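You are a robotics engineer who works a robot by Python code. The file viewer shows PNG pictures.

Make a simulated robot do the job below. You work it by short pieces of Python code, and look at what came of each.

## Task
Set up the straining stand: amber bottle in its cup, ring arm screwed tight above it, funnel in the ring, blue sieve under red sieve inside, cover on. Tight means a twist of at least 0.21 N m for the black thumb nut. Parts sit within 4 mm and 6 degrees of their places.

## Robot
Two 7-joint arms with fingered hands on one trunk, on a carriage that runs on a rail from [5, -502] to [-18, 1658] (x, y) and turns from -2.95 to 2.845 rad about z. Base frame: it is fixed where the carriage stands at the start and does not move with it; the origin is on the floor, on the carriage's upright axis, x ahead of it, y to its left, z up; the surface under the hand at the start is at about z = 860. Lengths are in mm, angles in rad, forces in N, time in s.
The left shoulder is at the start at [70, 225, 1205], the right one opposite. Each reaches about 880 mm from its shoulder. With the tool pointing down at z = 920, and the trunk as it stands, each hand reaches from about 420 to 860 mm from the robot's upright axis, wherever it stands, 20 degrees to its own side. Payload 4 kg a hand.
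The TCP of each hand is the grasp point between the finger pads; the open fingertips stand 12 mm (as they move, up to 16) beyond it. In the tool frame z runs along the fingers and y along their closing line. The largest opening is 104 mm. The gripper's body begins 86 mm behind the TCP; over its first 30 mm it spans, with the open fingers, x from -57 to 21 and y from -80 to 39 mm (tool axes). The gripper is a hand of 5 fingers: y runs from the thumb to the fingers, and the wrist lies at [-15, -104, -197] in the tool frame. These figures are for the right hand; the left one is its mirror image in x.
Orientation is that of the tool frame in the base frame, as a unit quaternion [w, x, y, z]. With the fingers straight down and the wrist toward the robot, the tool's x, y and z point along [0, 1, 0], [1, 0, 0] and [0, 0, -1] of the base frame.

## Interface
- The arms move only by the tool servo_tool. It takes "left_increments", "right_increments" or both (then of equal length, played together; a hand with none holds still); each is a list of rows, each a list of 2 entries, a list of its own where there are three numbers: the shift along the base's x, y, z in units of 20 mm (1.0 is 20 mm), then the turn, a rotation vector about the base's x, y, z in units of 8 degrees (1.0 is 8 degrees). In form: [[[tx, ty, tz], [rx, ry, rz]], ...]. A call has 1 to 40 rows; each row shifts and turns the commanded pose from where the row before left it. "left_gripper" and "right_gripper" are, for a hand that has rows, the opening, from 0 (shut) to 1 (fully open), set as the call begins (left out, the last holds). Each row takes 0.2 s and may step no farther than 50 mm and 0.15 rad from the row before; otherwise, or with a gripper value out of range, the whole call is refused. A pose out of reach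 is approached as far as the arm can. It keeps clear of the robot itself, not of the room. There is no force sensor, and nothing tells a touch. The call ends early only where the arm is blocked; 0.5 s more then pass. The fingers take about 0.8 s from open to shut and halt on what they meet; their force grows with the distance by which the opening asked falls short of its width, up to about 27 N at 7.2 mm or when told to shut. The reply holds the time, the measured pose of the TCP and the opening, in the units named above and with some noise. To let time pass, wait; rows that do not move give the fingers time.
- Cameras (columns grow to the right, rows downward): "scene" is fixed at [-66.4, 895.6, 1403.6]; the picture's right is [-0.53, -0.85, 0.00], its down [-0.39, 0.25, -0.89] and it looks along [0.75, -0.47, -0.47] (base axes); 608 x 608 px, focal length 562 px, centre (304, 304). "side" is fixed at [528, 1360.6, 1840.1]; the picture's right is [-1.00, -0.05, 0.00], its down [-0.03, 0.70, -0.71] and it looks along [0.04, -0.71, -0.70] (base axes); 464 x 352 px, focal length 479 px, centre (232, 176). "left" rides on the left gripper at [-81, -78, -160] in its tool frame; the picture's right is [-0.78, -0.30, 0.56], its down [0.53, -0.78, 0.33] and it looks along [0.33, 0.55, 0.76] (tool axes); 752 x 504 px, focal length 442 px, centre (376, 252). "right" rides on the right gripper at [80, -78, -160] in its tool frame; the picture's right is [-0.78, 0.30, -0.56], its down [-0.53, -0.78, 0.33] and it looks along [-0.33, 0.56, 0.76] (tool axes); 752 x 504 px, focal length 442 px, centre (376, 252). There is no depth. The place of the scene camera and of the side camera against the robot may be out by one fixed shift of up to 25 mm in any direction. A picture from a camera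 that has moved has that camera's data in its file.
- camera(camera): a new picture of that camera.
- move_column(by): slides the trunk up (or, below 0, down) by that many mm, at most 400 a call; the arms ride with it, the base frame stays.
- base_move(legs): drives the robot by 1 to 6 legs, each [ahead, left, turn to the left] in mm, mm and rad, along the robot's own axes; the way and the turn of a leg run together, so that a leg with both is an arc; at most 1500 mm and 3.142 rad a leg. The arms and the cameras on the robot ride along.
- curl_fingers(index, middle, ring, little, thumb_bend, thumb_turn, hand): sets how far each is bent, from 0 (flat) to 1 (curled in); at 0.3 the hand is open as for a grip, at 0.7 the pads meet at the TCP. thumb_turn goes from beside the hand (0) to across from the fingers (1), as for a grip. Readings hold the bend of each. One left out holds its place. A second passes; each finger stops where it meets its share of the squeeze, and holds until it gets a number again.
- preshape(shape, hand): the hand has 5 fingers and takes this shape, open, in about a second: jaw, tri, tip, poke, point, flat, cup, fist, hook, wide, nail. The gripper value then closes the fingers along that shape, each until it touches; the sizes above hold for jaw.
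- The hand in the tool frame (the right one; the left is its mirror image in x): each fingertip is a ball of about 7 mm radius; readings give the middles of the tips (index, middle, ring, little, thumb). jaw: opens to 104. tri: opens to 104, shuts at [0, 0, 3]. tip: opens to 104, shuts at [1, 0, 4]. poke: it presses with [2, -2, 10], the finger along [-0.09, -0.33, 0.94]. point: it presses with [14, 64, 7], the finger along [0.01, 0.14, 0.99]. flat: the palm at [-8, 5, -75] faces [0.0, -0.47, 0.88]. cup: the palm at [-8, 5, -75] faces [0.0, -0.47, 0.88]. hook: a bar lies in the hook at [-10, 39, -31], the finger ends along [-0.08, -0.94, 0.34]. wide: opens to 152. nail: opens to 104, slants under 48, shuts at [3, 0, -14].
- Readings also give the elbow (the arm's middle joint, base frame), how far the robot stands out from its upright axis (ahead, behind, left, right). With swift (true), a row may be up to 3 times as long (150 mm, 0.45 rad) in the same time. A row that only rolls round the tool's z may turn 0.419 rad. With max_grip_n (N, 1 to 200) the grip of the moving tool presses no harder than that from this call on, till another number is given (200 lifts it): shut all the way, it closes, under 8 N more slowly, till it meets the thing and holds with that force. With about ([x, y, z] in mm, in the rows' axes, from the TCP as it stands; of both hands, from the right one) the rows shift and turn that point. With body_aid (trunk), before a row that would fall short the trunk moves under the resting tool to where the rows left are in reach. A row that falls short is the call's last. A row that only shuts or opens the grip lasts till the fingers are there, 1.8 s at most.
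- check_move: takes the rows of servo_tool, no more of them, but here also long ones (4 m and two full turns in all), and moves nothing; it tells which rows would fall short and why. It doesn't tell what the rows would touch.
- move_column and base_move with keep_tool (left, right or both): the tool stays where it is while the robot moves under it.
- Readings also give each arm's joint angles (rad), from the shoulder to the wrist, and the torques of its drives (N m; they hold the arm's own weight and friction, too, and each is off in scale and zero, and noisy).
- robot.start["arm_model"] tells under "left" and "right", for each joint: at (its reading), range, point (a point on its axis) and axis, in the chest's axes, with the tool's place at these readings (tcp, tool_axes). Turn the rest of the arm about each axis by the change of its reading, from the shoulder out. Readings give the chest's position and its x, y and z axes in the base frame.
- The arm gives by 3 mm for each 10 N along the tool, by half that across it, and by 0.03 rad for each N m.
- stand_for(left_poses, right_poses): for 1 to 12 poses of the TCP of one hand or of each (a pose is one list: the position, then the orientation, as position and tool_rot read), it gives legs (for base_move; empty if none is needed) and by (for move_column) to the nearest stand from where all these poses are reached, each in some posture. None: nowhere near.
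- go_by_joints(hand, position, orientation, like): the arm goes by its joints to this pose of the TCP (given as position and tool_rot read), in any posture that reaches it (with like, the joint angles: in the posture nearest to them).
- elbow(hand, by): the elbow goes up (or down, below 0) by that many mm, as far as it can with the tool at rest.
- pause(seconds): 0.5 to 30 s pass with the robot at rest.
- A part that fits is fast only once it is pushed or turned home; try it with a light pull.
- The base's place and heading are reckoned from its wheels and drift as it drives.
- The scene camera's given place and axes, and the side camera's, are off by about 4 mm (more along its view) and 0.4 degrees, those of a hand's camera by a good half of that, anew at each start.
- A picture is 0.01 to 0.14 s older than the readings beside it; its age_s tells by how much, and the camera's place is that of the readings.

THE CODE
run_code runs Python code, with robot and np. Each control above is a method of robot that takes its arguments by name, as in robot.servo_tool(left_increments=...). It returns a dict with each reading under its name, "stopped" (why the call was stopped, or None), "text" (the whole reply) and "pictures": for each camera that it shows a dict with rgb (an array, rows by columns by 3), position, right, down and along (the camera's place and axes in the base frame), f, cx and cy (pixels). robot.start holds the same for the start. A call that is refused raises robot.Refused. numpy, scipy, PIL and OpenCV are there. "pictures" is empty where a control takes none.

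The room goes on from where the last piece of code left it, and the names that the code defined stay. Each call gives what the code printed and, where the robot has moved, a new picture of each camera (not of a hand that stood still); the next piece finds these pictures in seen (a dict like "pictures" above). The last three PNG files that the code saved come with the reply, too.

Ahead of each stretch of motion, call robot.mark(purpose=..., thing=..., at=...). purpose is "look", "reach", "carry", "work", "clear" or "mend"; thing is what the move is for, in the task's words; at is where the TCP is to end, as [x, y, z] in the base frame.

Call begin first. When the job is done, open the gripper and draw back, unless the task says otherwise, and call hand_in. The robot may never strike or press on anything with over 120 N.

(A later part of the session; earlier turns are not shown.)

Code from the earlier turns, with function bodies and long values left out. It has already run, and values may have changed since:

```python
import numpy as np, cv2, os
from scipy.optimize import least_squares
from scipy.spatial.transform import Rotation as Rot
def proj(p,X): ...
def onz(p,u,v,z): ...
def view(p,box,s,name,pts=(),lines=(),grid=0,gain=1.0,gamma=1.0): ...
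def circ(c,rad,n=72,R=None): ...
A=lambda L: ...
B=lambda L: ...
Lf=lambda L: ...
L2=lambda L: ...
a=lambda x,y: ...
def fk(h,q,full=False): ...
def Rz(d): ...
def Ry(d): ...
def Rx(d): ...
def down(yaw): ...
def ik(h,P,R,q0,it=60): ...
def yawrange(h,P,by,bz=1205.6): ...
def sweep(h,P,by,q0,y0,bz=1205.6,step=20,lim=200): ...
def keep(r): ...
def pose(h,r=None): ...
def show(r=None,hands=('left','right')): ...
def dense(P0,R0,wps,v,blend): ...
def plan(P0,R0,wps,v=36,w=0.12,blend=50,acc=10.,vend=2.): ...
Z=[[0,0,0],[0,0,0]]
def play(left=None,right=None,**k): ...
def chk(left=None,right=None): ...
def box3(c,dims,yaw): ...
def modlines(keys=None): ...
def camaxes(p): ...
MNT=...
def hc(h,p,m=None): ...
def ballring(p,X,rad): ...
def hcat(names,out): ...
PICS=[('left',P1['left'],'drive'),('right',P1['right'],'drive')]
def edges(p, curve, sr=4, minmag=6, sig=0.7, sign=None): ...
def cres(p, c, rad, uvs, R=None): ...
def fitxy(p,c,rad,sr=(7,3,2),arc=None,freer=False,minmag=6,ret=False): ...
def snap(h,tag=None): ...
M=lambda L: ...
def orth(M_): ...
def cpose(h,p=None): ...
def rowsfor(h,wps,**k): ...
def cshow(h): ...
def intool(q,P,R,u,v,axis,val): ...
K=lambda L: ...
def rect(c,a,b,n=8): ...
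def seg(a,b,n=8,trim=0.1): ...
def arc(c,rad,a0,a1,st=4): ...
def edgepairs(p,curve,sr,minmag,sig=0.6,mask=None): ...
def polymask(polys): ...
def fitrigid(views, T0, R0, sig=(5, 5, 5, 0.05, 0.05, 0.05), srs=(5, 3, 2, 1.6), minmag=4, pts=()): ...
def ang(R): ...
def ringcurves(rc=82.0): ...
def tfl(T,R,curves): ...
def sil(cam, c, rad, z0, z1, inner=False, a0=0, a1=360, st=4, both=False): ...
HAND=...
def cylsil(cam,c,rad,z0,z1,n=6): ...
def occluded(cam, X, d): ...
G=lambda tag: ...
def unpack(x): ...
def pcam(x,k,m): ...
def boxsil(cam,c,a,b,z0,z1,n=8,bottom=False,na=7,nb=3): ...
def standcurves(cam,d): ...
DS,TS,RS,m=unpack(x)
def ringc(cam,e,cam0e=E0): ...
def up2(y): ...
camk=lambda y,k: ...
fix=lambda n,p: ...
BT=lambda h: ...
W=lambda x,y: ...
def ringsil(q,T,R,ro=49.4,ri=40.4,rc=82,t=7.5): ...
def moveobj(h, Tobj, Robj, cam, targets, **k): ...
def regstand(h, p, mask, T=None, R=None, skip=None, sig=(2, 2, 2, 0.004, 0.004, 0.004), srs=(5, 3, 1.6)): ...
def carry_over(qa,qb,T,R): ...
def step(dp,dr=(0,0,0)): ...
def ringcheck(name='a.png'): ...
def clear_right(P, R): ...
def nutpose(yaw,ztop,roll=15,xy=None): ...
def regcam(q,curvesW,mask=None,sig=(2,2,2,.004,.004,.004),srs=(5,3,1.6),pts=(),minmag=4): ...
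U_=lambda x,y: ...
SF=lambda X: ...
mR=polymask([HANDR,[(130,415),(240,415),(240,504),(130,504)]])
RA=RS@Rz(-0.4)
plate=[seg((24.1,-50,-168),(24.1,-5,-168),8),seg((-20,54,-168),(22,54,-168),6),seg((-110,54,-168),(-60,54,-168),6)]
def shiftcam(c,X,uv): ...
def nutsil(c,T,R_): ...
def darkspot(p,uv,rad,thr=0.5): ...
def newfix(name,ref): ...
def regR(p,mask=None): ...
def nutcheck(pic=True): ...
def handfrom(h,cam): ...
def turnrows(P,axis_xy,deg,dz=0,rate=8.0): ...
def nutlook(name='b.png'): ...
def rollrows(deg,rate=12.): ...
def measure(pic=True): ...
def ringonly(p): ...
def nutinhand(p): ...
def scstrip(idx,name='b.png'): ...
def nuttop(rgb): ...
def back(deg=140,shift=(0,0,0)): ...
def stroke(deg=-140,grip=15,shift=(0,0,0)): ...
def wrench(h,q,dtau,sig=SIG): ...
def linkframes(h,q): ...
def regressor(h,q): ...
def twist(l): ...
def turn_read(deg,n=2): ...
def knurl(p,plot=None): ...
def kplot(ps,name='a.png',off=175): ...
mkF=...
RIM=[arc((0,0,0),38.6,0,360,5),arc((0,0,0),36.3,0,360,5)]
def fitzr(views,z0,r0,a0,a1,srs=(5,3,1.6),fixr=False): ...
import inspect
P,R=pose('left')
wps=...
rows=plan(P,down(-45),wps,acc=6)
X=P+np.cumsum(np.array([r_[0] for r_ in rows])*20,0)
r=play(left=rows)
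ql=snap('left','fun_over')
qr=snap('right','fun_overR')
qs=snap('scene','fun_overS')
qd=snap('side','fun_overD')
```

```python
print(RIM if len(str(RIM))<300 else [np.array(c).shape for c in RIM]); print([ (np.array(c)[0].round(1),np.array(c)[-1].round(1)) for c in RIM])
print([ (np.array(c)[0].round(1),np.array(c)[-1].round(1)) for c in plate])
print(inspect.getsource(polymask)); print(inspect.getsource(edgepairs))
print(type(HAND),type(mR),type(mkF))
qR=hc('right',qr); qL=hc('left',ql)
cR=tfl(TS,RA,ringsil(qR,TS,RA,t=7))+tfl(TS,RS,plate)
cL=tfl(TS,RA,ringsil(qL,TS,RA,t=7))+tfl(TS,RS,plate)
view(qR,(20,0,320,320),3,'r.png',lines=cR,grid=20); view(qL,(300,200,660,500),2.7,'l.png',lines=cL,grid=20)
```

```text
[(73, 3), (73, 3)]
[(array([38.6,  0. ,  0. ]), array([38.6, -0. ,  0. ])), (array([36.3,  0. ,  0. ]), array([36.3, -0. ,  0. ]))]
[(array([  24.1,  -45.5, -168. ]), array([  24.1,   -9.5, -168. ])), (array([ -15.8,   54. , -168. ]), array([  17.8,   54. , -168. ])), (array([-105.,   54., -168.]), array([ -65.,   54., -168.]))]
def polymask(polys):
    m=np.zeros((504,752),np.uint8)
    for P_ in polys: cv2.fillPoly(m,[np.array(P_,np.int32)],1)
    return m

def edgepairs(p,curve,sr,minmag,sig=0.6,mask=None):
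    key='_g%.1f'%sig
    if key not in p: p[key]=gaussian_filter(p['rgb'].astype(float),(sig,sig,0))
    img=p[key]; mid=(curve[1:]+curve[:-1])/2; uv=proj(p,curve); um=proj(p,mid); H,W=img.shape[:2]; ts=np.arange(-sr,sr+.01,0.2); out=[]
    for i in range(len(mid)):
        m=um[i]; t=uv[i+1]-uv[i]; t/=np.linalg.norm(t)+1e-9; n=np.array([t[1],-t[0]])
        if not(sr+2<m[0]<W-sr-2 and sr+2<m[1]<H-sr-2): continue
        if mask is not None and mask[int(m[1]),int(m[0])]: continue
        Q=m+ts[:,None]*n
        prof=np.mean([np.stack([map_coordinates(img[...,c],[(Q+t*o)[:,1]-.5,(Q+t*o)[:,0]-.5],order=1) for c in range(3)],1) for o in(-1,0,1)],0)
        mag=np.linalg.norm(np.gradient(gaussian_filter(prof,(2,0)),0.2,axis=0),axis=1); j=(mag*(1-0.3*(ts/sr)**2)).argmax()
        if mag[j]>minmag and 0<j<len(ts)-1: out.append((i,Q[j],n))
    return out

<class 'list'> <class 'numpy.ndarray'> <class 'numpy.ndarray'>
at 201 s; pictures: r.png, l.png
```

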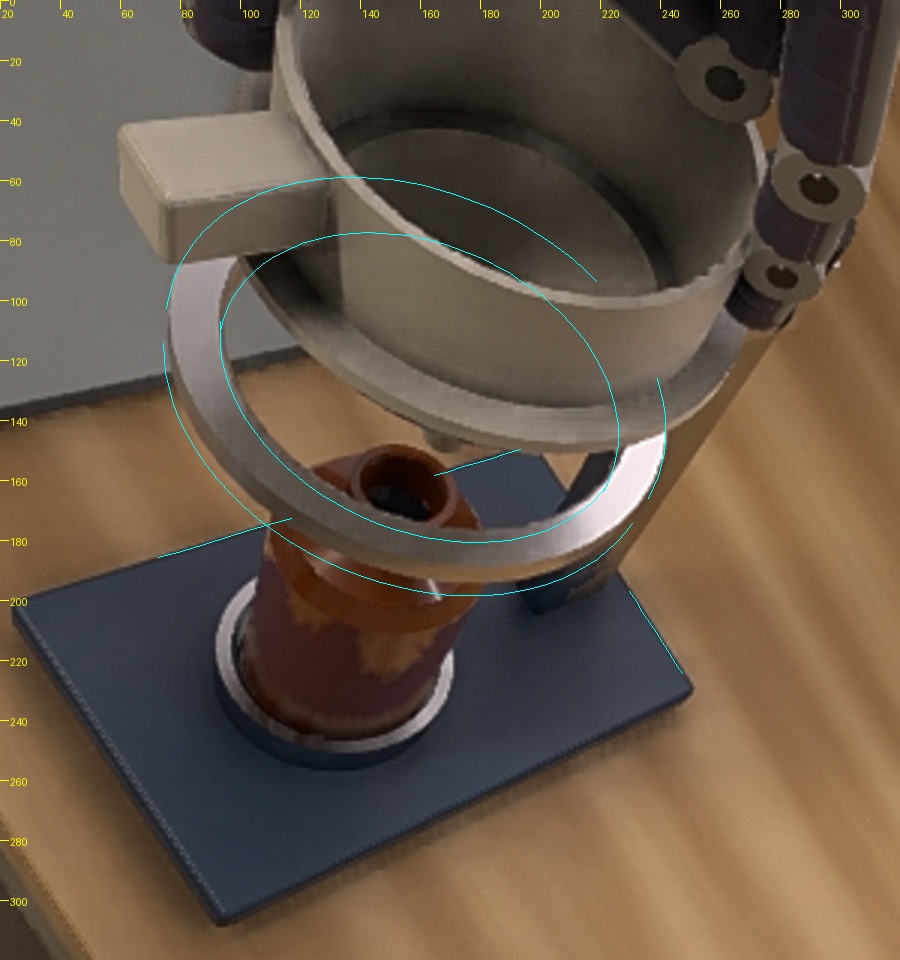

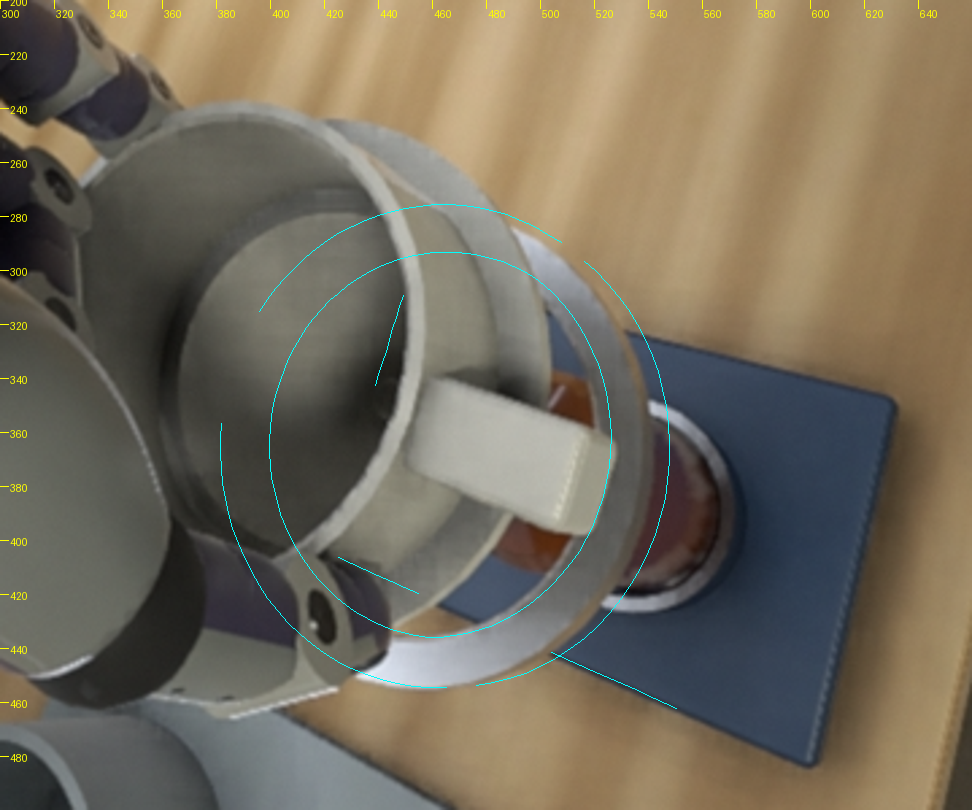

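```python
print(TS,RA.round(4),RS.round(4)); print([t for _,_,t in PICS][-25:])
print(TS+RA@np.array([-82,0,0]))
for tag in [t for h,_,t in PICS if h=='right'][-4:]:
    p=G(tag); print(tag,np.round(p['position'],1),np.round(p['along'],4))
print(np.round(qr['position'],1),np.round(ql['position'],1)); print(MNT)
```

```text
[ 624.384  371.283 1042.455] [[ 1.   -0.01  0.  ]
 [ 0.01  1.    0.  ]
 [ 0.    0.    1.  ]] [[ 1.    -0.017  0.   ]
 [ 0.017  1.     0.   ]
 [ 0.     0.     1.   ]]
['drive', 'prebottle', 'atbottle', 'gripbottle', 'overcup', 'incup', 'prering', 'atring', 'gripring', 'liftring', 'overpost', 'ontenon', 'prenut', 'wait', 'atnut', 'gripnut', 'overstud', 'ontip', 'prefunnel', 'atfunnel', 'fun_closed', 'fun_over', 'fun_overR', 'fun_overS', 'fun_overD']
[ 542.388  370.476 1042.455]
gripnut [ 651.   317.2 1050.3] [ 0.569  0.052 -0.821]
overstud [ 543.1  349.5 1287.6] [ 0.513  0.243 -0.823]
ontip [ 544.3  350.7 1276. ] [ 0.513  0.243 -0.823]
fun_overR [ 411.1  232.5 1318.2] [ 0.653 -0.016 -0.757]
[ 411.1  232.5 1318.2] [ 428.9  366.8 1284. ]
{'left': array([-0.717,  0.755, -1.644,  0.   , -0.   ,  0.001]), 'right': array([-2.4  ,  1.3  , -0.5  ,  0.   , -0.002, -0.001])}
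at 201 s; pictures: none, as the robot has not moved
```

```python
mFR=polymask([[(55,0),(55,90),(100,90),(125,122),(160,143),(158,152),(215,153),(245,145),(300,110),(320,0)]])
mFL=polymask([[(300,200),(420,235),(470,255),(500,290),(507,340),(533,365),(520,402),(490,400),(460,425),(447,445),(430,458),(300,470)]])
for p,nm in((qR,'R'),(qL,'L')):
    pass
# plate corners (top face) by pixel
for uv in [(24.5,200.5),(94,304),(250.5,228)]: print('R',(RS.T@(onz(qR,uv,874.5)-TS)).round(1))
for uv in [(630,348),(601,483)]: print('L',(RS.T@(onz(qL,uv,874.5)-TS)).round(1))
def ringc(q,T,R): 
    cam=R.T@(np.array(q['position'])-T)
    return sil(cam,(0,0),49.4,0,7,False,16,344)+sil(cam,(0,0),40.4,0,7,True)
T0=np.array([544.,371,1046]); R0=np.eye(3)
for it in range(2):
    T0,R0,info=fitrigid([(qR,ringc(qR,T0,R0),mFR),(qL,ringc(qL,T0,R0),mFL)],T0,R0,sig=(10,10,10,.05,.05,.001),srs=(6,4,2,1.6))
    print(T0.round(2),np.degrees(Rot.from_matrix(R0).as_rotvec()).round(2),info)
view(qR,(20,0,320,320),3,'r.png',lines=tfl(T0,R0,ringc(qR,T0,R0)),grid=20); view(qL,(300,200,660,500),2.7,'l.png',lines=tfl(T0,R0,ringc(qL,T0,R0)),grid=20)
```

```text
Traceback (most recent call last):
  File "code80", line 6, in <module>
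    for uv in [(24.5,200.5),(94,304),(250.5,228)]: print('R',(RS.T@(onz(qR,uv,874.5)-TS)).round(1))
                                                                    ~~~^^^^^^^^^^^^^
TypeError: onz() missing 1 required positional argument: 'z'
at 201 s; pictures: none, as the robot has not moved
```

```python
for uv in [(24.5,200.5),(94,304),(250.5,228)]: print('R',(RS.T@(onz(qR,*uv,874.5)-TS)).round(1))
for uv in [(630,348),(601,483)]: print('L',(RS.T@(onz(qL,*uv,874.5)-TS)).round(1))
def ringc(q,T,R): 
    cam=R.T@(np.array(q['position'])-T)
    return sil(cam,(0,0),49.4,0,7,False,16,344)+sil(cam,(0,0),40.4,0,7,True)
T0=np.array([544.,371,1046]); R0=np.eye(3)
for it in range(2):
    T0,R0,info=fitrigid([(qR,ringc(qR,T0,R0),mFR),(qL,ringc(qL,T0,R0),mFL)],T0,R0,sig=(10,10,10,.05,.05,.001),srs=(6,4,2,1.6))
    print(T0.round(2),np.degrees(Rot.from_matrix(R0).as_rotvec()).round(2),info)
view(qR,(20,0,320,320),3,'r.png',lines=tfl(T0,R0,ringc(qR,T0,R0)),grid=20); view(qL,(300,200,660,500),2.7,'l.png',lines=tfl(T0,R0,ringc(qL,T0,R0)),grid=20)
```

```text
R [-143.4   53.8 -168. ]
R [-142.2  -52.4 -168. ]
R [  24.9  -50.4 -168. ]
L [-141.   -53.2 -168. ]
L [-142.6   52.8 -168. ]
[ 544.46  372.49 1047.54] [ 4.54 -4.22 -0.  ] {'n': 140, 'med': np.float64(0.36), 'sd': array([0.107, 0.113, 0.512, 0.011, 0.011, 0.001])}
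[ 544.55  372.5  1047.05] [ 3.92 -3.89  0.01] {'n': 140, 'med': np.float64(0.38), 'sd': array([0.107, 0.115, 0.499, 0.01 , 0.011, 0.001])}
at 201 s; pictures: r.png, l.png
```

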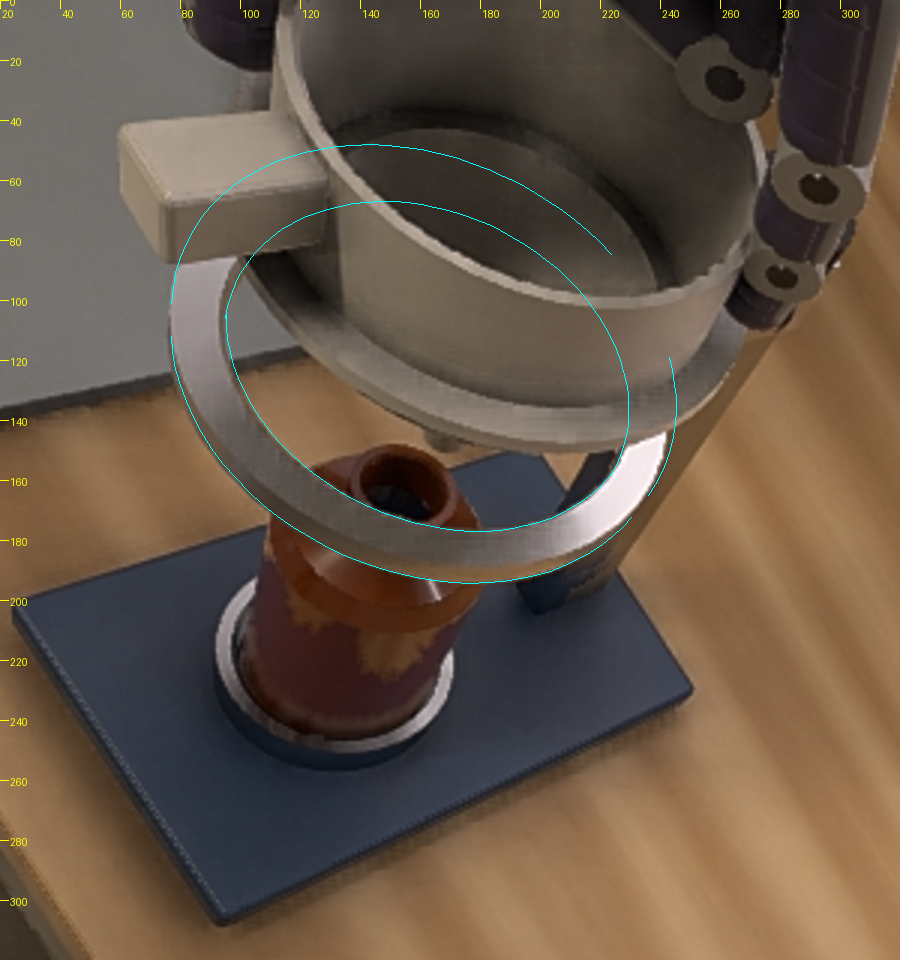

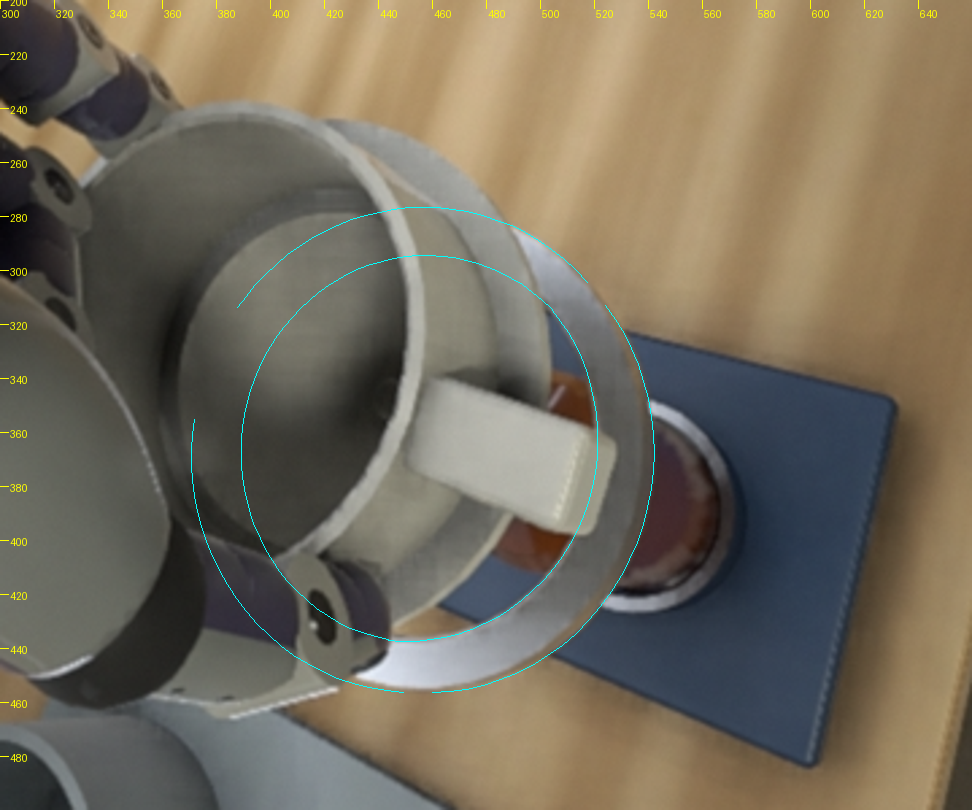

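```python
def bundle(cams,objs,obs,srs=(6,4,2.5,1.6),csig=(1.5,1.5,1.5,.005,.005,.005),pts=(),minmag=4,verbose=True):
    # cams: {name:pic}; objs: {name:(T,R,sig6)}; obs: [(cam,obj,curves(model),mask)]; pts: [(cam,obj,X,uv)]
    cn=list(cams); on=list(objs); n=6*(len(cn)+len(on)); x=np.zeros(n)
    sig=np.concatenate([np.array(csig[c] if isinstance(csig,dict) else csig,float) for c in cn]+[np.array(objs[o][2],float) for o in on])
    def cam(x,c):
        i=6*cn.index(c); q=dict(cams[c]); Rr=Rot.from_rotvec(x[i+3:i+6]).as_matrix(); q['position']=np.array(q['position'])+x[i:i+3]
        for k in('right','down','along'): q[k]=Rr@np.array(q[k])
        return q
    def ob(x,o):
        i=6*(len(cn)+on.index(o)); return np.array(objs[o][0])+x[i:i+3],Rot.from_rotvec(x[i+3:i+6]).as_matrix()@objs[o][1]
    for c in cn: edgepairs(cams[c],np.array([[0,0,0],[1,0,0.]]),2,1)
    for sr in srs:
        dat=[]
        for c,o,curves,mask in obs:
            q=cam(x,c); T,R=ob(x,o); Xs=[];U=[];Nn=[]
            for cv in (curves(q,T,R) if callable(curves) else curves):
                cv=np.array(cv); mid=(cv[1:]+cv[:-1])/2
                for i,uv,nn in edgepairs(q,T+cv@R.T,sr,minmag,mask=mask): Xs.append(mid[i]);U.append(uv);Nn.append(nn)
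            if Xs: dat.append((c,o,np.array(Xs),np.array(U),np.array(Nn)))
        def parts(y):
            Q={c:cam(y,c) for c in cn}; O={o:ob(y,o) for o in on}
            return [((proj(Q[c],O[o][0]+X@O[o][1].T)-U)*Nn).sum(1) for c,o,X,U,Nn in dat]+[(proj(Q[c],O[o][0]+O[o][1]@np.array(X,float))-uv)*2 for c,o,X,uv in pts]
        f=lambda y:np.concatenate(parts(y)+[y/sig*0.5])
        s=least_squares(f,x,loss='soft_l1',f_scale=0.4,x_scale=np.tile([1,1,1,.01,.01,.01],n//6)); x=s.x
    cov=np.linalg.inv(s.jac.T@s.jac)*0.25; sd=np.sqrt(np.diag(cov))
    Q={c:cam(x,c) for c in cn}; O={o:ob(x,o) for o in on}
    if verbose:
        for c in cn: i=6*cn.index(c); print('cam',c,x[i:i+3].round(2),np.degrees(x[i+3:i+6]).round(2))
        for o in on: i=6*(len(cn)+on.index(o)); print(o,O[o][0].round(2),'axis',O[o][1][:,2].round(4),'sd',sd[i:i+3].round(2),np.degrees(sd[i+3:i+5]).round(2))
        print([(d[0],d[1],len(p_),float(np.median(np.abs(p_)).round(2))) for d,p_ in zip(dat,parts(x))],[p_.round(1)/2 for p_ in parts(x)[len(dat):]])
    L={c:[] for c in cn}
    for c,o,curves,mask in obs:
        for cv in tfl(*O[o],curves(Q[c],*O[o]) if callable(curves) else curves):
            uv=proj(Q[c],(cv[1:]+cv[:-1])/2); H,W=Q[c]['rgb'].shape[:2]
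            for i in range(len(uv)):
                u,v=uv[i]
                if 0<=u<W and 0<=v<H and (mask is None or not mask[int(v),int(u)]): L[c].append(cv[i:i+2])
    return Q,O,L
print({k:(v if len(str(v))<200 else '...') for k,v in (DS.items() if isinstance(DS,dict) else enumerate(DS))})
```

```text
{'pa': np.float64(27.205095045691664), 'pb': np.float64(13.19295666662631), 'ph': np.float64(167.51787453545197), 'ta': np.float64(19.453562619917065), 'tb': np.float64(7.067175458408401), 'th': np.float64(26.816058178249357), 'sr': np.float64(1.6198347415639511), 'sh': np.float64(42.72904321727906), 'cx': np.float64(-81.54502074799267), 'cz': np.float64(-148.5455481383452), 'cro': np.float64(32.034080291900004), 'cri': np.float64(28.226393402730906), 'x0': np.float64(-143.54265626868244), 'x1': np.float64(24.08705363898358), 'py': np.float64(54.027304966038415)}
at 201 s; pictures: none, as the robot has not moved
```

```python
x0,x1,py=-143.5,24.1,54.0; zp=-167.8
def platec(q,T,R):
    # silhouette of the plate: far edges at the top, near edges at the table
    cam=R.T@(np.array(q['position'])-T); zb=859.5-TS[2]
    return [seg((x0,py,zp if cam[1]<py else zb),(x1,py,zp if cam[1]<py else zb),24,.04),seg((x0,-py,zp if cam[1]>-py else zb),(x1,-py,zp if cam[1]>-py else zb),24,.04),
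            seg((x0,-py,zp if cam[0]>x0 else zb),(x0,py,zp if cam[0]>x0 else zb),16,.06),seg((x1,-py,zp),(x1,py,zp),16,.06)]
mPR=mFR|polymask([[(105,160),(105,185),(165,160),(160,140)],[(195,140),(195,205),(232,195),(260,130)],[(85,165),(100,190),(120,180),(110,160)]])
mPL=mFL|polymask([[(440,280),(540,280),(548,400),(510,455),(430,460)]])
cupR=[arc((DS['cx'],0,DS['cz']),32.03,150,300)]; cupL=[arc((DS['cx'],0,DS['cz']),32.03,110,230)]
funR=[arc((0,0,0),38.6,140,300),arc((0,0,0),36.3,140,300),arc((0,0,-35.5),45.7,200,290),arc((0,0,-42),31,-10,90)]
funL=[arc((0,0,0),38.6,200,300),arc((0,0,0),36.3,140,300),arc((0,0,0),38.6,-25,15),arc((0,0,-35.5),45.7,200,240),arc((0,0,-35.5),45.7,140,165),arc((0,0,-31.5),45.7,255,275),arc((0,0,-42),31,-70,70)]
mouth=[circ((0,0,0),9,36),arc((0,0,0),12.2,-30,130,10)]
objs=dict(stand=(TS,RS,(.01,.01,.01,1e-5,1e-5,1e-5)),ring=(np.array([542.4,369.5,1042.5]),np.eye(3),(2,3,3,.02,.02,1e-4)),fun=(np.array([542,368.5,1134.]),np.eye(3),(5,5,5,.06,.06,1e-4)),bot=(np.array([542.8,369.9,996.5]),np.eye(3),(3,3,1,1e-3,1e-3,1e-4)))
view(qR,(20,0,320,320),3,'r.png',lines=tfl(*objs['fun'][:2],funR)+tfl(*objs['bot'][:2],mouth)+tfl(TS,RS,cupR+platec(qR,TS,RS)),grid=20)
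view(qL,(300,200,660,500),2.7,'l.png',lines=tfl(*objs['fun'][:2],funL)+tfl(TS,RS,cupL+platec(qL,TS,RS)),grid=20)
```

```text
at 201 s; pictures: r.png, l.png
```

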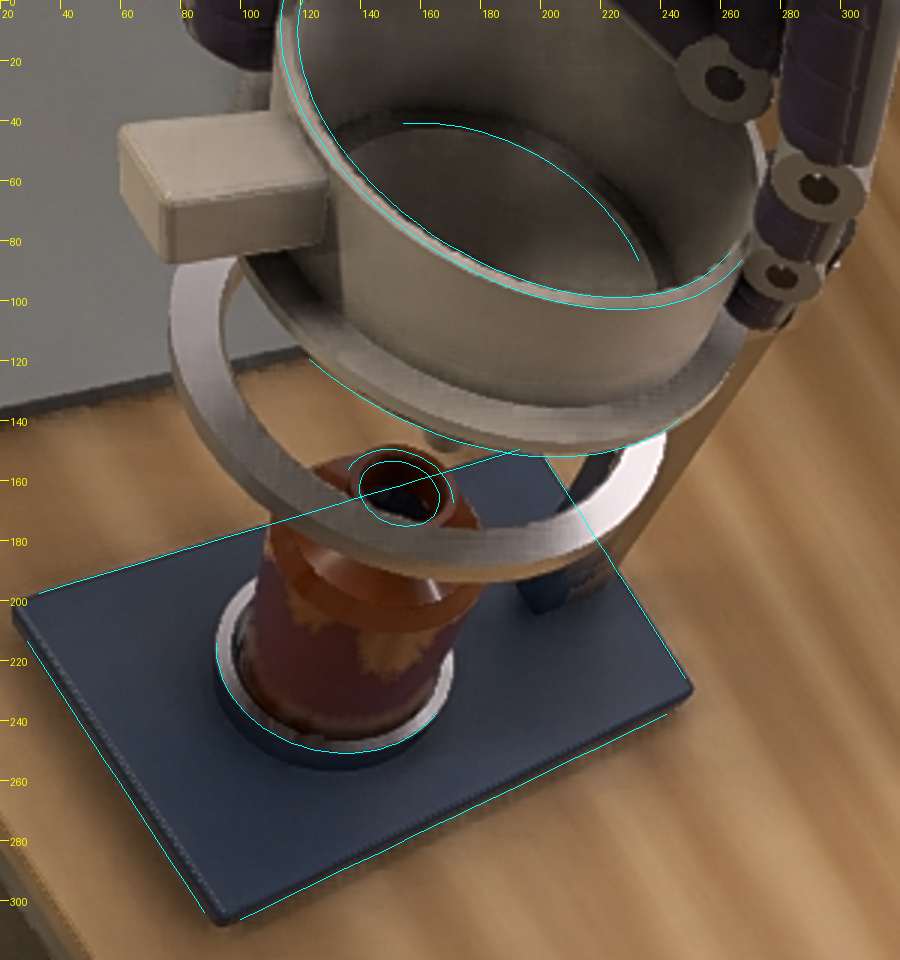

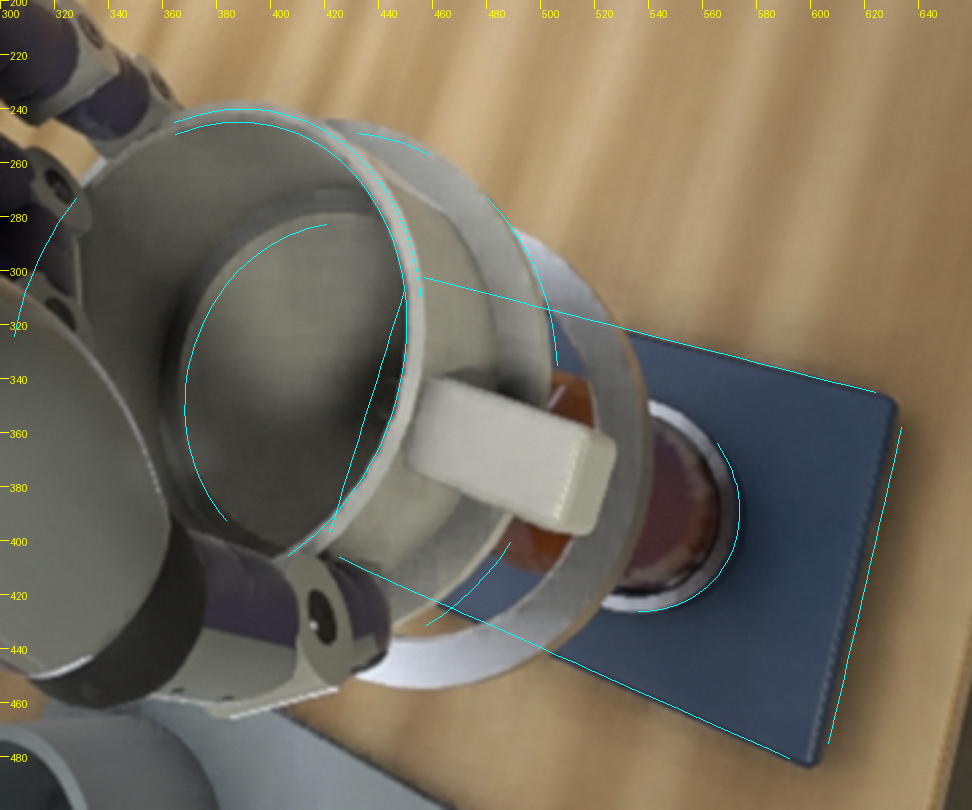

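```python
def bundle(cams,objs,obs,par={},srs=(6,4,2.5,1.6),csig=(1.5,1.5,1.5,.005,.005,.005),pts=(),minmag=4,verbose=True):
    # obs: (cam,obj,fn(D,camInModel)->curves,mask); par: {name:(value,sig)}; pts: (cam,obj,fn(D)->X,uv)
    cn=list(cams); on=list(objs); pn=list(par); n6=6*(len(cn)+len(on)); n=n6+len(pn); x=np.zeros(n)
    sig=np.concatenate([np.array(csig[c] if isinstance(csig,dict) else csig,float) for c in cn]+[np.array(objs[o][2],float) for o in on]+[[par[k][1] for k in pn]])
    def cam(x,c):
        i=6*cn.index(c); q=dict(cams[c]); Rr=Rot.from_rotvec(x[i+3:i+6]).as_matrix(); q['position']=np.array(q['position'])+x[i:i+3]
        for k in('right','down','along'): q[k]=Rr@np.array(q[k])
        return q
    def ob(x,o):
        i=6*(len(cn)+on.index(o)); return np.array(objs[o][0])+x[i:i+3],Rot.from_rotvec(x[i+3:i+6]).as_matrix()@objs[o][1]
    Dp=lambda x:{k:par[k][0]+x[n6+j] for j,k in enumerate(pn)}
    mids=lambda cvs:np.concatenate([(np.array(c)[1:]+np.array(c)[:-1])/2 for c in cvs])
    for c in cn: edgepairs(cams[c],np.array([[0,0,0],[1,0,0.]]),2,1)
    for sr in srs:
        dat=[]
        for c,o,fn,mask in obs:
            q=cam(x,c); T,R=ob(x,o); cm=R.T@(q['position']-T); I=[];U=[];Nn=[];k=0
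            for cv in fn(Dp(x),cm):
                cv=np.array(cv)
                for i,uv,nn in edgepairs(q,T+cv@R.T,sr,minmag,mask=mask): I.append(k+i);U.append(uv);Nn.append(nn)
                k+=len(cv)-1
            if I: dat.append((c,o,fn,cm,np.array(I),np.array(U),np.array(Nn)))
        cache={}
        def parts(y):
            Q={c:cam(y,c) for c in cn}; O={o:ob(y,o) for o in on}; D=Dp(y); key=y[n6:].tobytes()
            if key not in cache: cache[key]=[mids(fn(D,cm))[I] for c,o,fn,cm,I,U,Nn in dat]
            return [((proj(Q[d[0]],O[d[1]][0]+X@O[d[1]][1].T)-d[5])*d[6]).sum(1) for d,X in zip(dat,cache[key])]+[(proj(Q[c],O[o][0]+O[o][1]@np.array(X(D),float))-uv)*2 for c,o,X,uv in pts]
        f=lambda y:np.concatenate(parts(y)+[y/sig*0.5])
        s=least_squares(f,x,loss='soft_l1',f_scale=0.4,x_scale=np.r_[np.tile([1,1,1,.01,.01,.01],n6//6),np.ones(len(pn))],max_nfev=40); x=s.x
    cov=np.linalg.inv(s.jac.T@s.jac)*0.25; sd=np.sqrt(np.diag(cov))
    Q={c:cam(x,c) for c in cn}; O={o:ob(x,o) for o in on}; D=Dp(x)
    if verbose:
        for c in cn: i=6*cn.index(c); print('cam',c,x[i:i+3].round(2),np.degrees(x[i+3:i+6]).round(2))
        for o in on: i=6*(len(cn)+on.index(o)); print(o,O[o][0].round(2),'axis',O[o][1][:,2].round(4),'sd',sd[i:i+3].round(2),np.degrees(sd[i+3:i+5]).round(2))
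        print({k:(round(float(D[k]),2),round(float(sd[n6+j]),2)) for j,k in enumerate(pn)})
        print([(d[0],d[1],len(p_),float(np.median(np.abs(p_)).round(2))) for d,p_ in zip(dat,parts(x))],[p_.round(1)/2 for p_ in parts(x)[len(dat):]])
    L={c:[] for c in cn}
    for c,o,fn,mask in obs:
        T,R=O[o]
        for cv in tfl(T,R,fn(D,R.T@(Q[c]['position']-T))):
            uv=proj(Q[c],(cv[1:]+cv[:-1])/2); H,W=Q[c]['rgb'].shape[:2]
            for i in range(len(uv)):
                u,v=uv[i]
                if 0<=u<W and 0<=v<H and (mask is None or not mask[int(v),int(u)]): L[c].append(cv[i:i+2])
    return Q,O,D,L
def f_plate(D,cam):
    zb=D['zb']
    return [seg((x0,py,zp if cam[1]<py else zb),(x1,py,zp if cam[1]<py else zb),24,.04),seg((x0,-py,zp if cam[1]>-py else zb),(x1,-py,zp if cam[1]>-py else zb),24,.04),
            seg((x0,-py,zp if cam[0]>x0 else zb),(x0,py,zp if cam[0]>x0 else zb),16,.06),seg((x1,-py,zp),(x1,py,zp),16,.06)]
f_ring=lambda D,cam: sil(cam,(0,0),D['ro'],0,7,False,16,344)+sil(cam,(0,0),D['ri'],0,7,True)
f_funR=lambda D,cam:[arc((0,0,0),D['fo'],140,300),arc((0,0,0),D['fi'],140,300),arc((0,0,D['fb']),D['fr'],200,290),arc((0,0,D['lz']),D['lr'],-10,90)]
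f_funL=lambda D,cam:[arc((0,0,0),D['fo'],200,340),arc((0,0,0),D['fi'],140,340),arc((0,0,D['fb']),D['fr'],200,240),arc((0,0,D['fb']),D['fr'],140,165),arc((0,0,D['ft']),D['fr'],255,275),arc((0,0,D['lz']),D['lr'],-70,70)]
f_bot=lambda D,cam:[arc((0,0,0),9,-40,140,10),arc((0,0,0),12.2,-30,130,10)]
par=dict(zb=(-180.,3),ro=(49.4,.7),ri=(40.4,.7),fo=(38.6,.7),fi=(36.3,.7),fb=(-32,4),ft=(-28.5,4),fr=(45.5,1),lz=(-40.,4),lr=(31.,1))
objs['ring']=(np.array([544.4,371,1045.]),np.eye(3),(3,3,3,.015,.015,1e-4))
obs=[('R','stand',f_plate,mPR),('L','stand',f_plate,mPL),('R','stand',lambda D,c:cupR,None),('L','stand',lambda D,c:cupL,mPL),('R','ring',f_ring,mFR),('L','ring',f_ring,mFL),('R','fun',f_funR,None),('L','fun',f_funL,polymask([[(300,200),(362,238),(340,255),(300,280)]])),('R','bot',f_bot,None)]
Q,O,D,L=bundle(dict(R=qR,L=qL),objs,obs,par)
view(Q['R'],(20,0,320,320),3,'r.png',lines=L['R'],grid=20); view(Q['L'],(300,200,660,500),2.7,'l.png',lines=L['L'],grid=20)
```

```text
cam R [-0.72  1.02 -3.45] [ 0.14 -0.02 -0.6 ]
cam L [-0.2   0.21 -2.18] [-0.03  0.09 -0.32]
stand [ 624.38  371.28 1042.45] axis [ 0. -0.  1.] sd [0.01 0.01 0.01] [0. 0.]
ring [ 543.13  371.13 1043.23] axis [0.002 0.005 1.   ] sd [0.47 0.38 0.89] [0.4  0.46]
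fun [ 541.35  367.2  1133.11] axis [-0.03   0.018  0.999] sd [0.69 0.55 0.87] [0.16 0.21]
bot [544.34 370.42 996.66] axis [0. 0. 1.] sd [0.55 0.57 1.01] [0.06 0.06]
{'zb': (-164.3, 0.63), 'ro': (48.75, 0.16), 'ri': (39.95, 0.14), 'fo': (36.32, 0.18), 'fi': (36.31, 0.18), 'fb': (-34.28, 0.39), 'ft': (-29.44, 0.96), 'fr': (45.52, 0.24), 'lz': (-41.81, 0.49), 'lr': (30.72, 0.24)}
[('R', 'stand', 56, 0.13), ('L', 'stand', 35, 0.21), ('R', 'stand', 37, 0.02), ('L', 'stand', 30, 0.02), ('R', 'ring', 88, 0.22), ('L', 'ring', 57, 0.23), ('R', 'fun', 123, 0.21), ('L', 'fun', 139, 0.19), ('R', 'bot', 34, 0.47)] []
at 201 s; pictures: r.png, l.png
```

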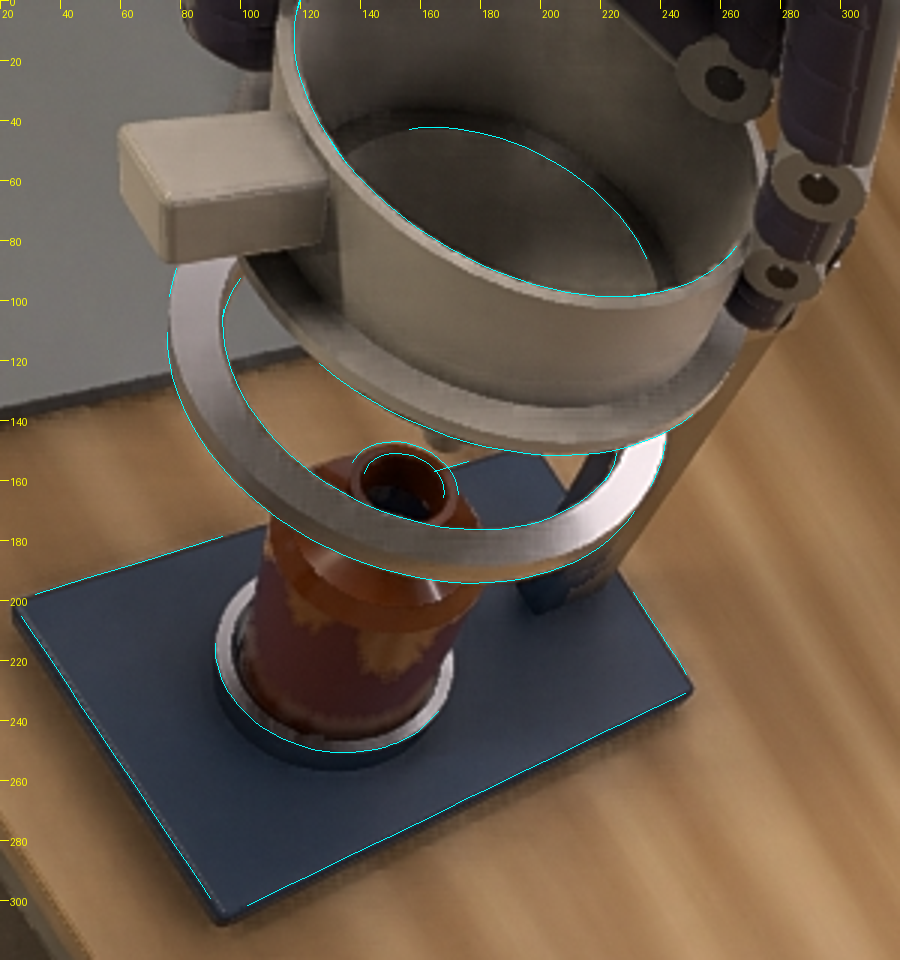

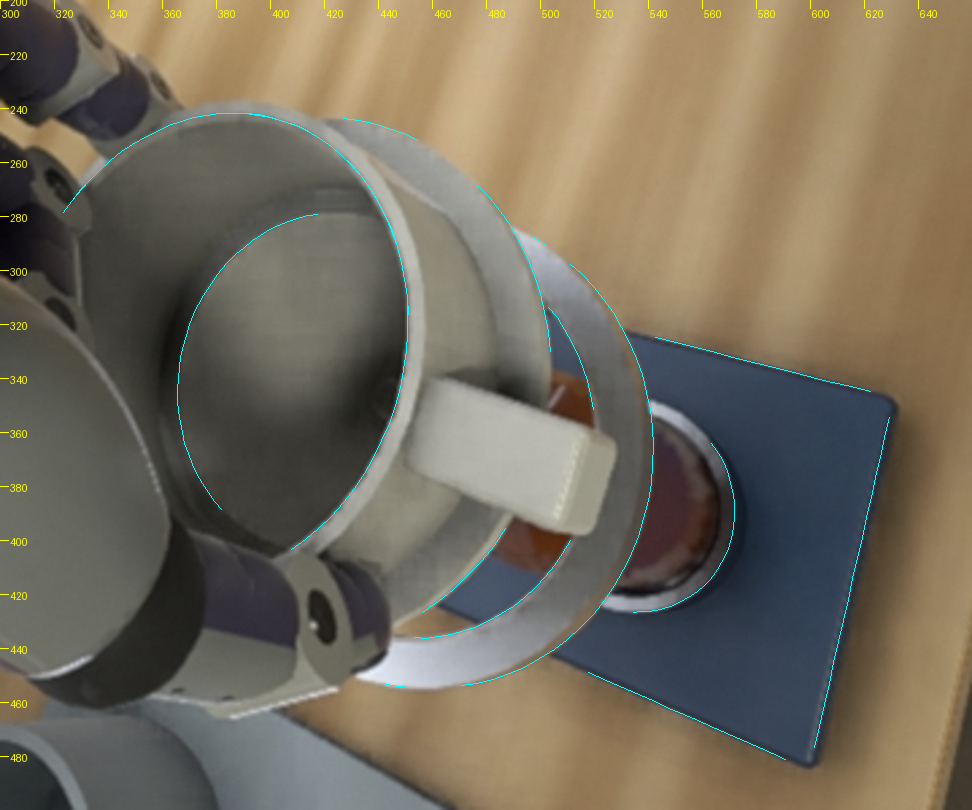

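```python
def f_plate(D,cam):
    a,b=D['x0'],D['pyn']
    return [seg((a,py,zp),(x1,py,zp),24,.04),seg((a,-py if cam[1]>-py else b,zp),(x1,-py if cam[1]>-py else b,zp),24,.04),seg((x1,-py,zp),(x1,py,zp),16,.06)]
f_funR=lambda D,cam:[arc((0,0,0),D['fi'],140,320),arc((0,0,D['fb']),D['fr'],200,290),arc((0,0,D['lz']),D['lr'],-10,90),arc((0,0,D['tz']),D['tr'],190,270,10)]
f_funL=lambda D,cam:[arc((0,0,0),D['fi'],140,340),arc((0,0,D['fb']),D['fr'],200,240),arc((0,0,D['fb']),D['fr'],140,165),arc((0,0,D['ft']),D['fr'],255,275),arc((0,0,D['lz']),D['lr'],-70,70)]
f_bot=lambda D,cam:[arc((0,0,0),D['bi'],-60,160,10),arc((0,0,0),D['bo'],-10,100,10)]
par=dict(x0=(-143.5,.01),pyn=(-54.,3),ro=(49.,.7),ri=(40.2,.7),fi=(36.3,.7),fb=(-34.5,2),ft=(-30,2),fr=(45.5,1),lz=(-42.,2),lr=(31.,1),tz=(-105.,2),tr=(5.5,.7),bi=(9.,.7),bo=(12.2,.7))
objs['fun']=(O['fun'][0]+[0,0,1.5],O['fun'][1],(5,5,5,.06,.06,1e-4)); objs['bot']=(np.array([544.,370.4,996.5]),np.eye(3),(3,3,1,1e-3,1e-3,1e-4))
mLf=polymask([[(300,200),(362,238),(340,255),(300,280)]])
obs=[('R','stand',f_plate,mPR),('L','stand',f_plate,mPL),('R','stand',lambda D,c:cupR,None),('L','stand',lambda D,c:cupL,mPL),('R','ring',f_ring,mFR),('L','ring',f_ring,mFL),('R','fun',f_funR,None),('L','fun',f_funL,mLf),('R','bot',f_bot,None)]
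Q,O,D,L=bundle(dict(R=qR,L=qL),objs,obs,par,srs=(5,3,2,1.6))
T,R=O['fun']; print('tip',T+R@[0,0,D['tz']],'flange',T+R@[0,0,D['fb']])
view(Q['R'],(100,100,220,200),7,'r.png',lines=L['R'],grid=10,gamma=.7); view(Q['L'],(400,300,500,400),7,'l.png',lines=L['L']+tfl(T,R,[circ((0,0,-72),4)]),grid=10,gamma=.7)
sd_=fix('side',qd); view(sd_,(200,85,280,195),8,'s.png',lines=tfl(T,R,[circ((0,0,0),38.6),circ((0,0,-105),5.5)])+tfl(*O['bot'],[circ((0,0,0),12)])+tfl(*O['ring'],[circ((0,0,7),49)]),gamma=.8)
```

```text
cam R [-0.82  1.15 -3.86] [ 0.15 -0.03 -0.61]
cam L [-0.41 -0.07 -2.39] [-0.05  0.04 -0.09]
stand [ 624.38  371.28 1042.45] axis [0. 0. 1.] sd [0.01 0.01 0.01] [0. 0.]
ring [ 543.15  371.25 1042.88] axis [-0.001  0.005  1.   ] sd [0.5  0.39 0.96] [0.39 0.46]
fun [ 541.43  367.33 1132.81] axis [-0.033  0.019  0.999] sd [0.72 0.57 0.93] [0.16 0.22]
bot [545.07 371.89 996.61] axis [ 0. -0.  1.] sd [0.54 0.56 1.  ] [0.06 0.06]
{'x0': (-143.5, 0.01), 'pyn': (-53.2, 0.17), 'ro': (48.75, 0.17), 'ri': (39.88, 0.15), 'fi': (36.37, 0.19), 'fb': (-34.31, 0.4), 'ft': (-29.72, 0.89), 'fr': (45.62, 0.24), 'lz': (-42.09, 0.49), 'lr': (30.78, 0.24), 'tz': (-106.18, 1.51), 'tr': (5.97, 0.87), 'bi': (9.96, 0.19), 'bo': (10.04, 0.26)}
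[('R', 'stand', 40, 0.03), ('L', 'stand', 19, 0.2), ('R', 'stand', 37, 0.01), ('L', 'stand', 30, 0.03), ('R', 'ring', 88, 0.21), ('L', 'ring', 57, 0.22), ('R', 'fun', 98, 0.21), ('L', 'fun', 104, 0.18), ('R', 'bot', 33, 0.2)] []
tip [ 544.896  365.341 1026.71 ] flange [ 542.553  366.687 1098.52 ]
at 201 s; pictures: r.png, l.png, s.png
```

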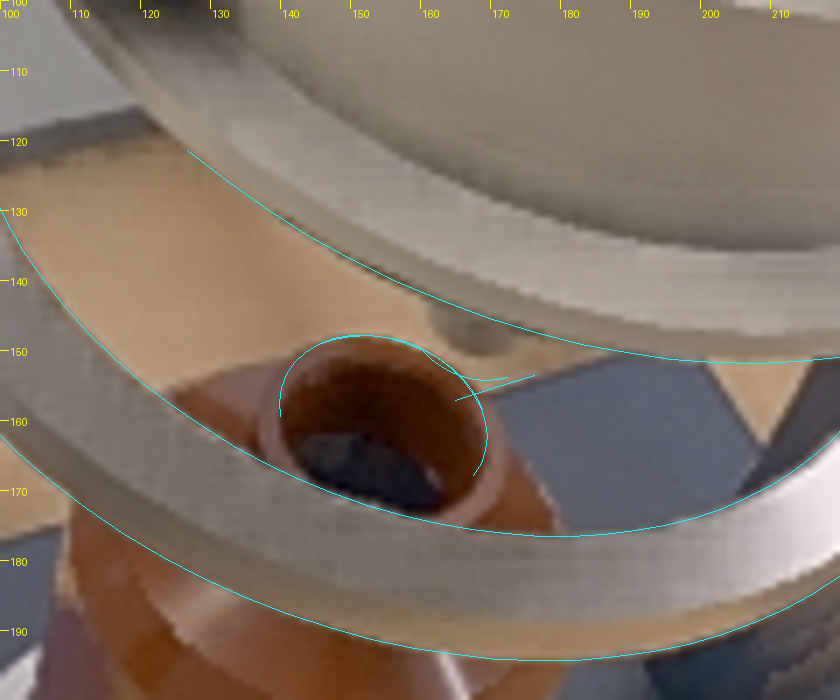

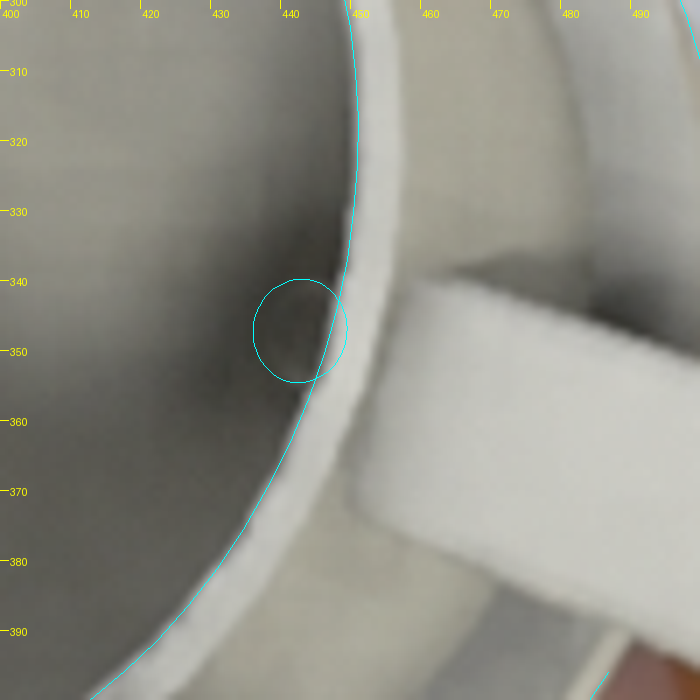

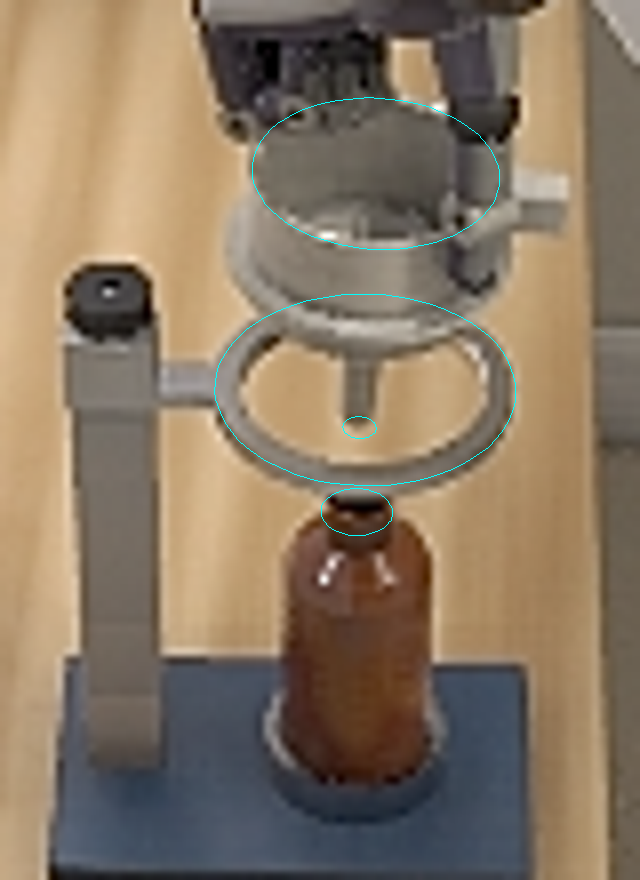

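```python
print(onz(Q['R'],154.3,161.8,996.5))
P,R=pose('left'); dR=Rot.from_rotvec([0.019,0.033,0]).as_matrix()
rows=plan(P,R,[dict(p=P+[1.8,4.2,-10],R=dR@R,b=5),dict(p=P+[1.8,4.2,-26],R=dR@R)],v=9,acc=5)
r=play(left=rows); show(r,['left'])
ql=snap('left','fun_o2'); qr=snap('right','fun_o2R'); qd=snap('side')
qR=hc('right',qr); qL=hc('left',ql)
view(qR,(20,0,320,320),3,'r.png',grid=20); view(qL,(300,200,660,500),2.7,'l.png',grid=20); view(qd,(200,85,280,195),8,'s.png',gamma=.8)
```

```text
[543.859 370.72  996.5  ]
t 202.5 stopped None
left [ 545.   373.1 1099.3] yaw -45.34 zaxis [-0.032  0.019 -0.999] w 81.7 tip q [1.932, 0.414, -1.745, 1.691, 1.597, -0.967, 0.552] tau [16.9, 0.87, 7.13, -2.17, -0.41, 0.9, 0.07]
at 203 s; pictures: scene, left, side, r.png, l.png, s.png
```

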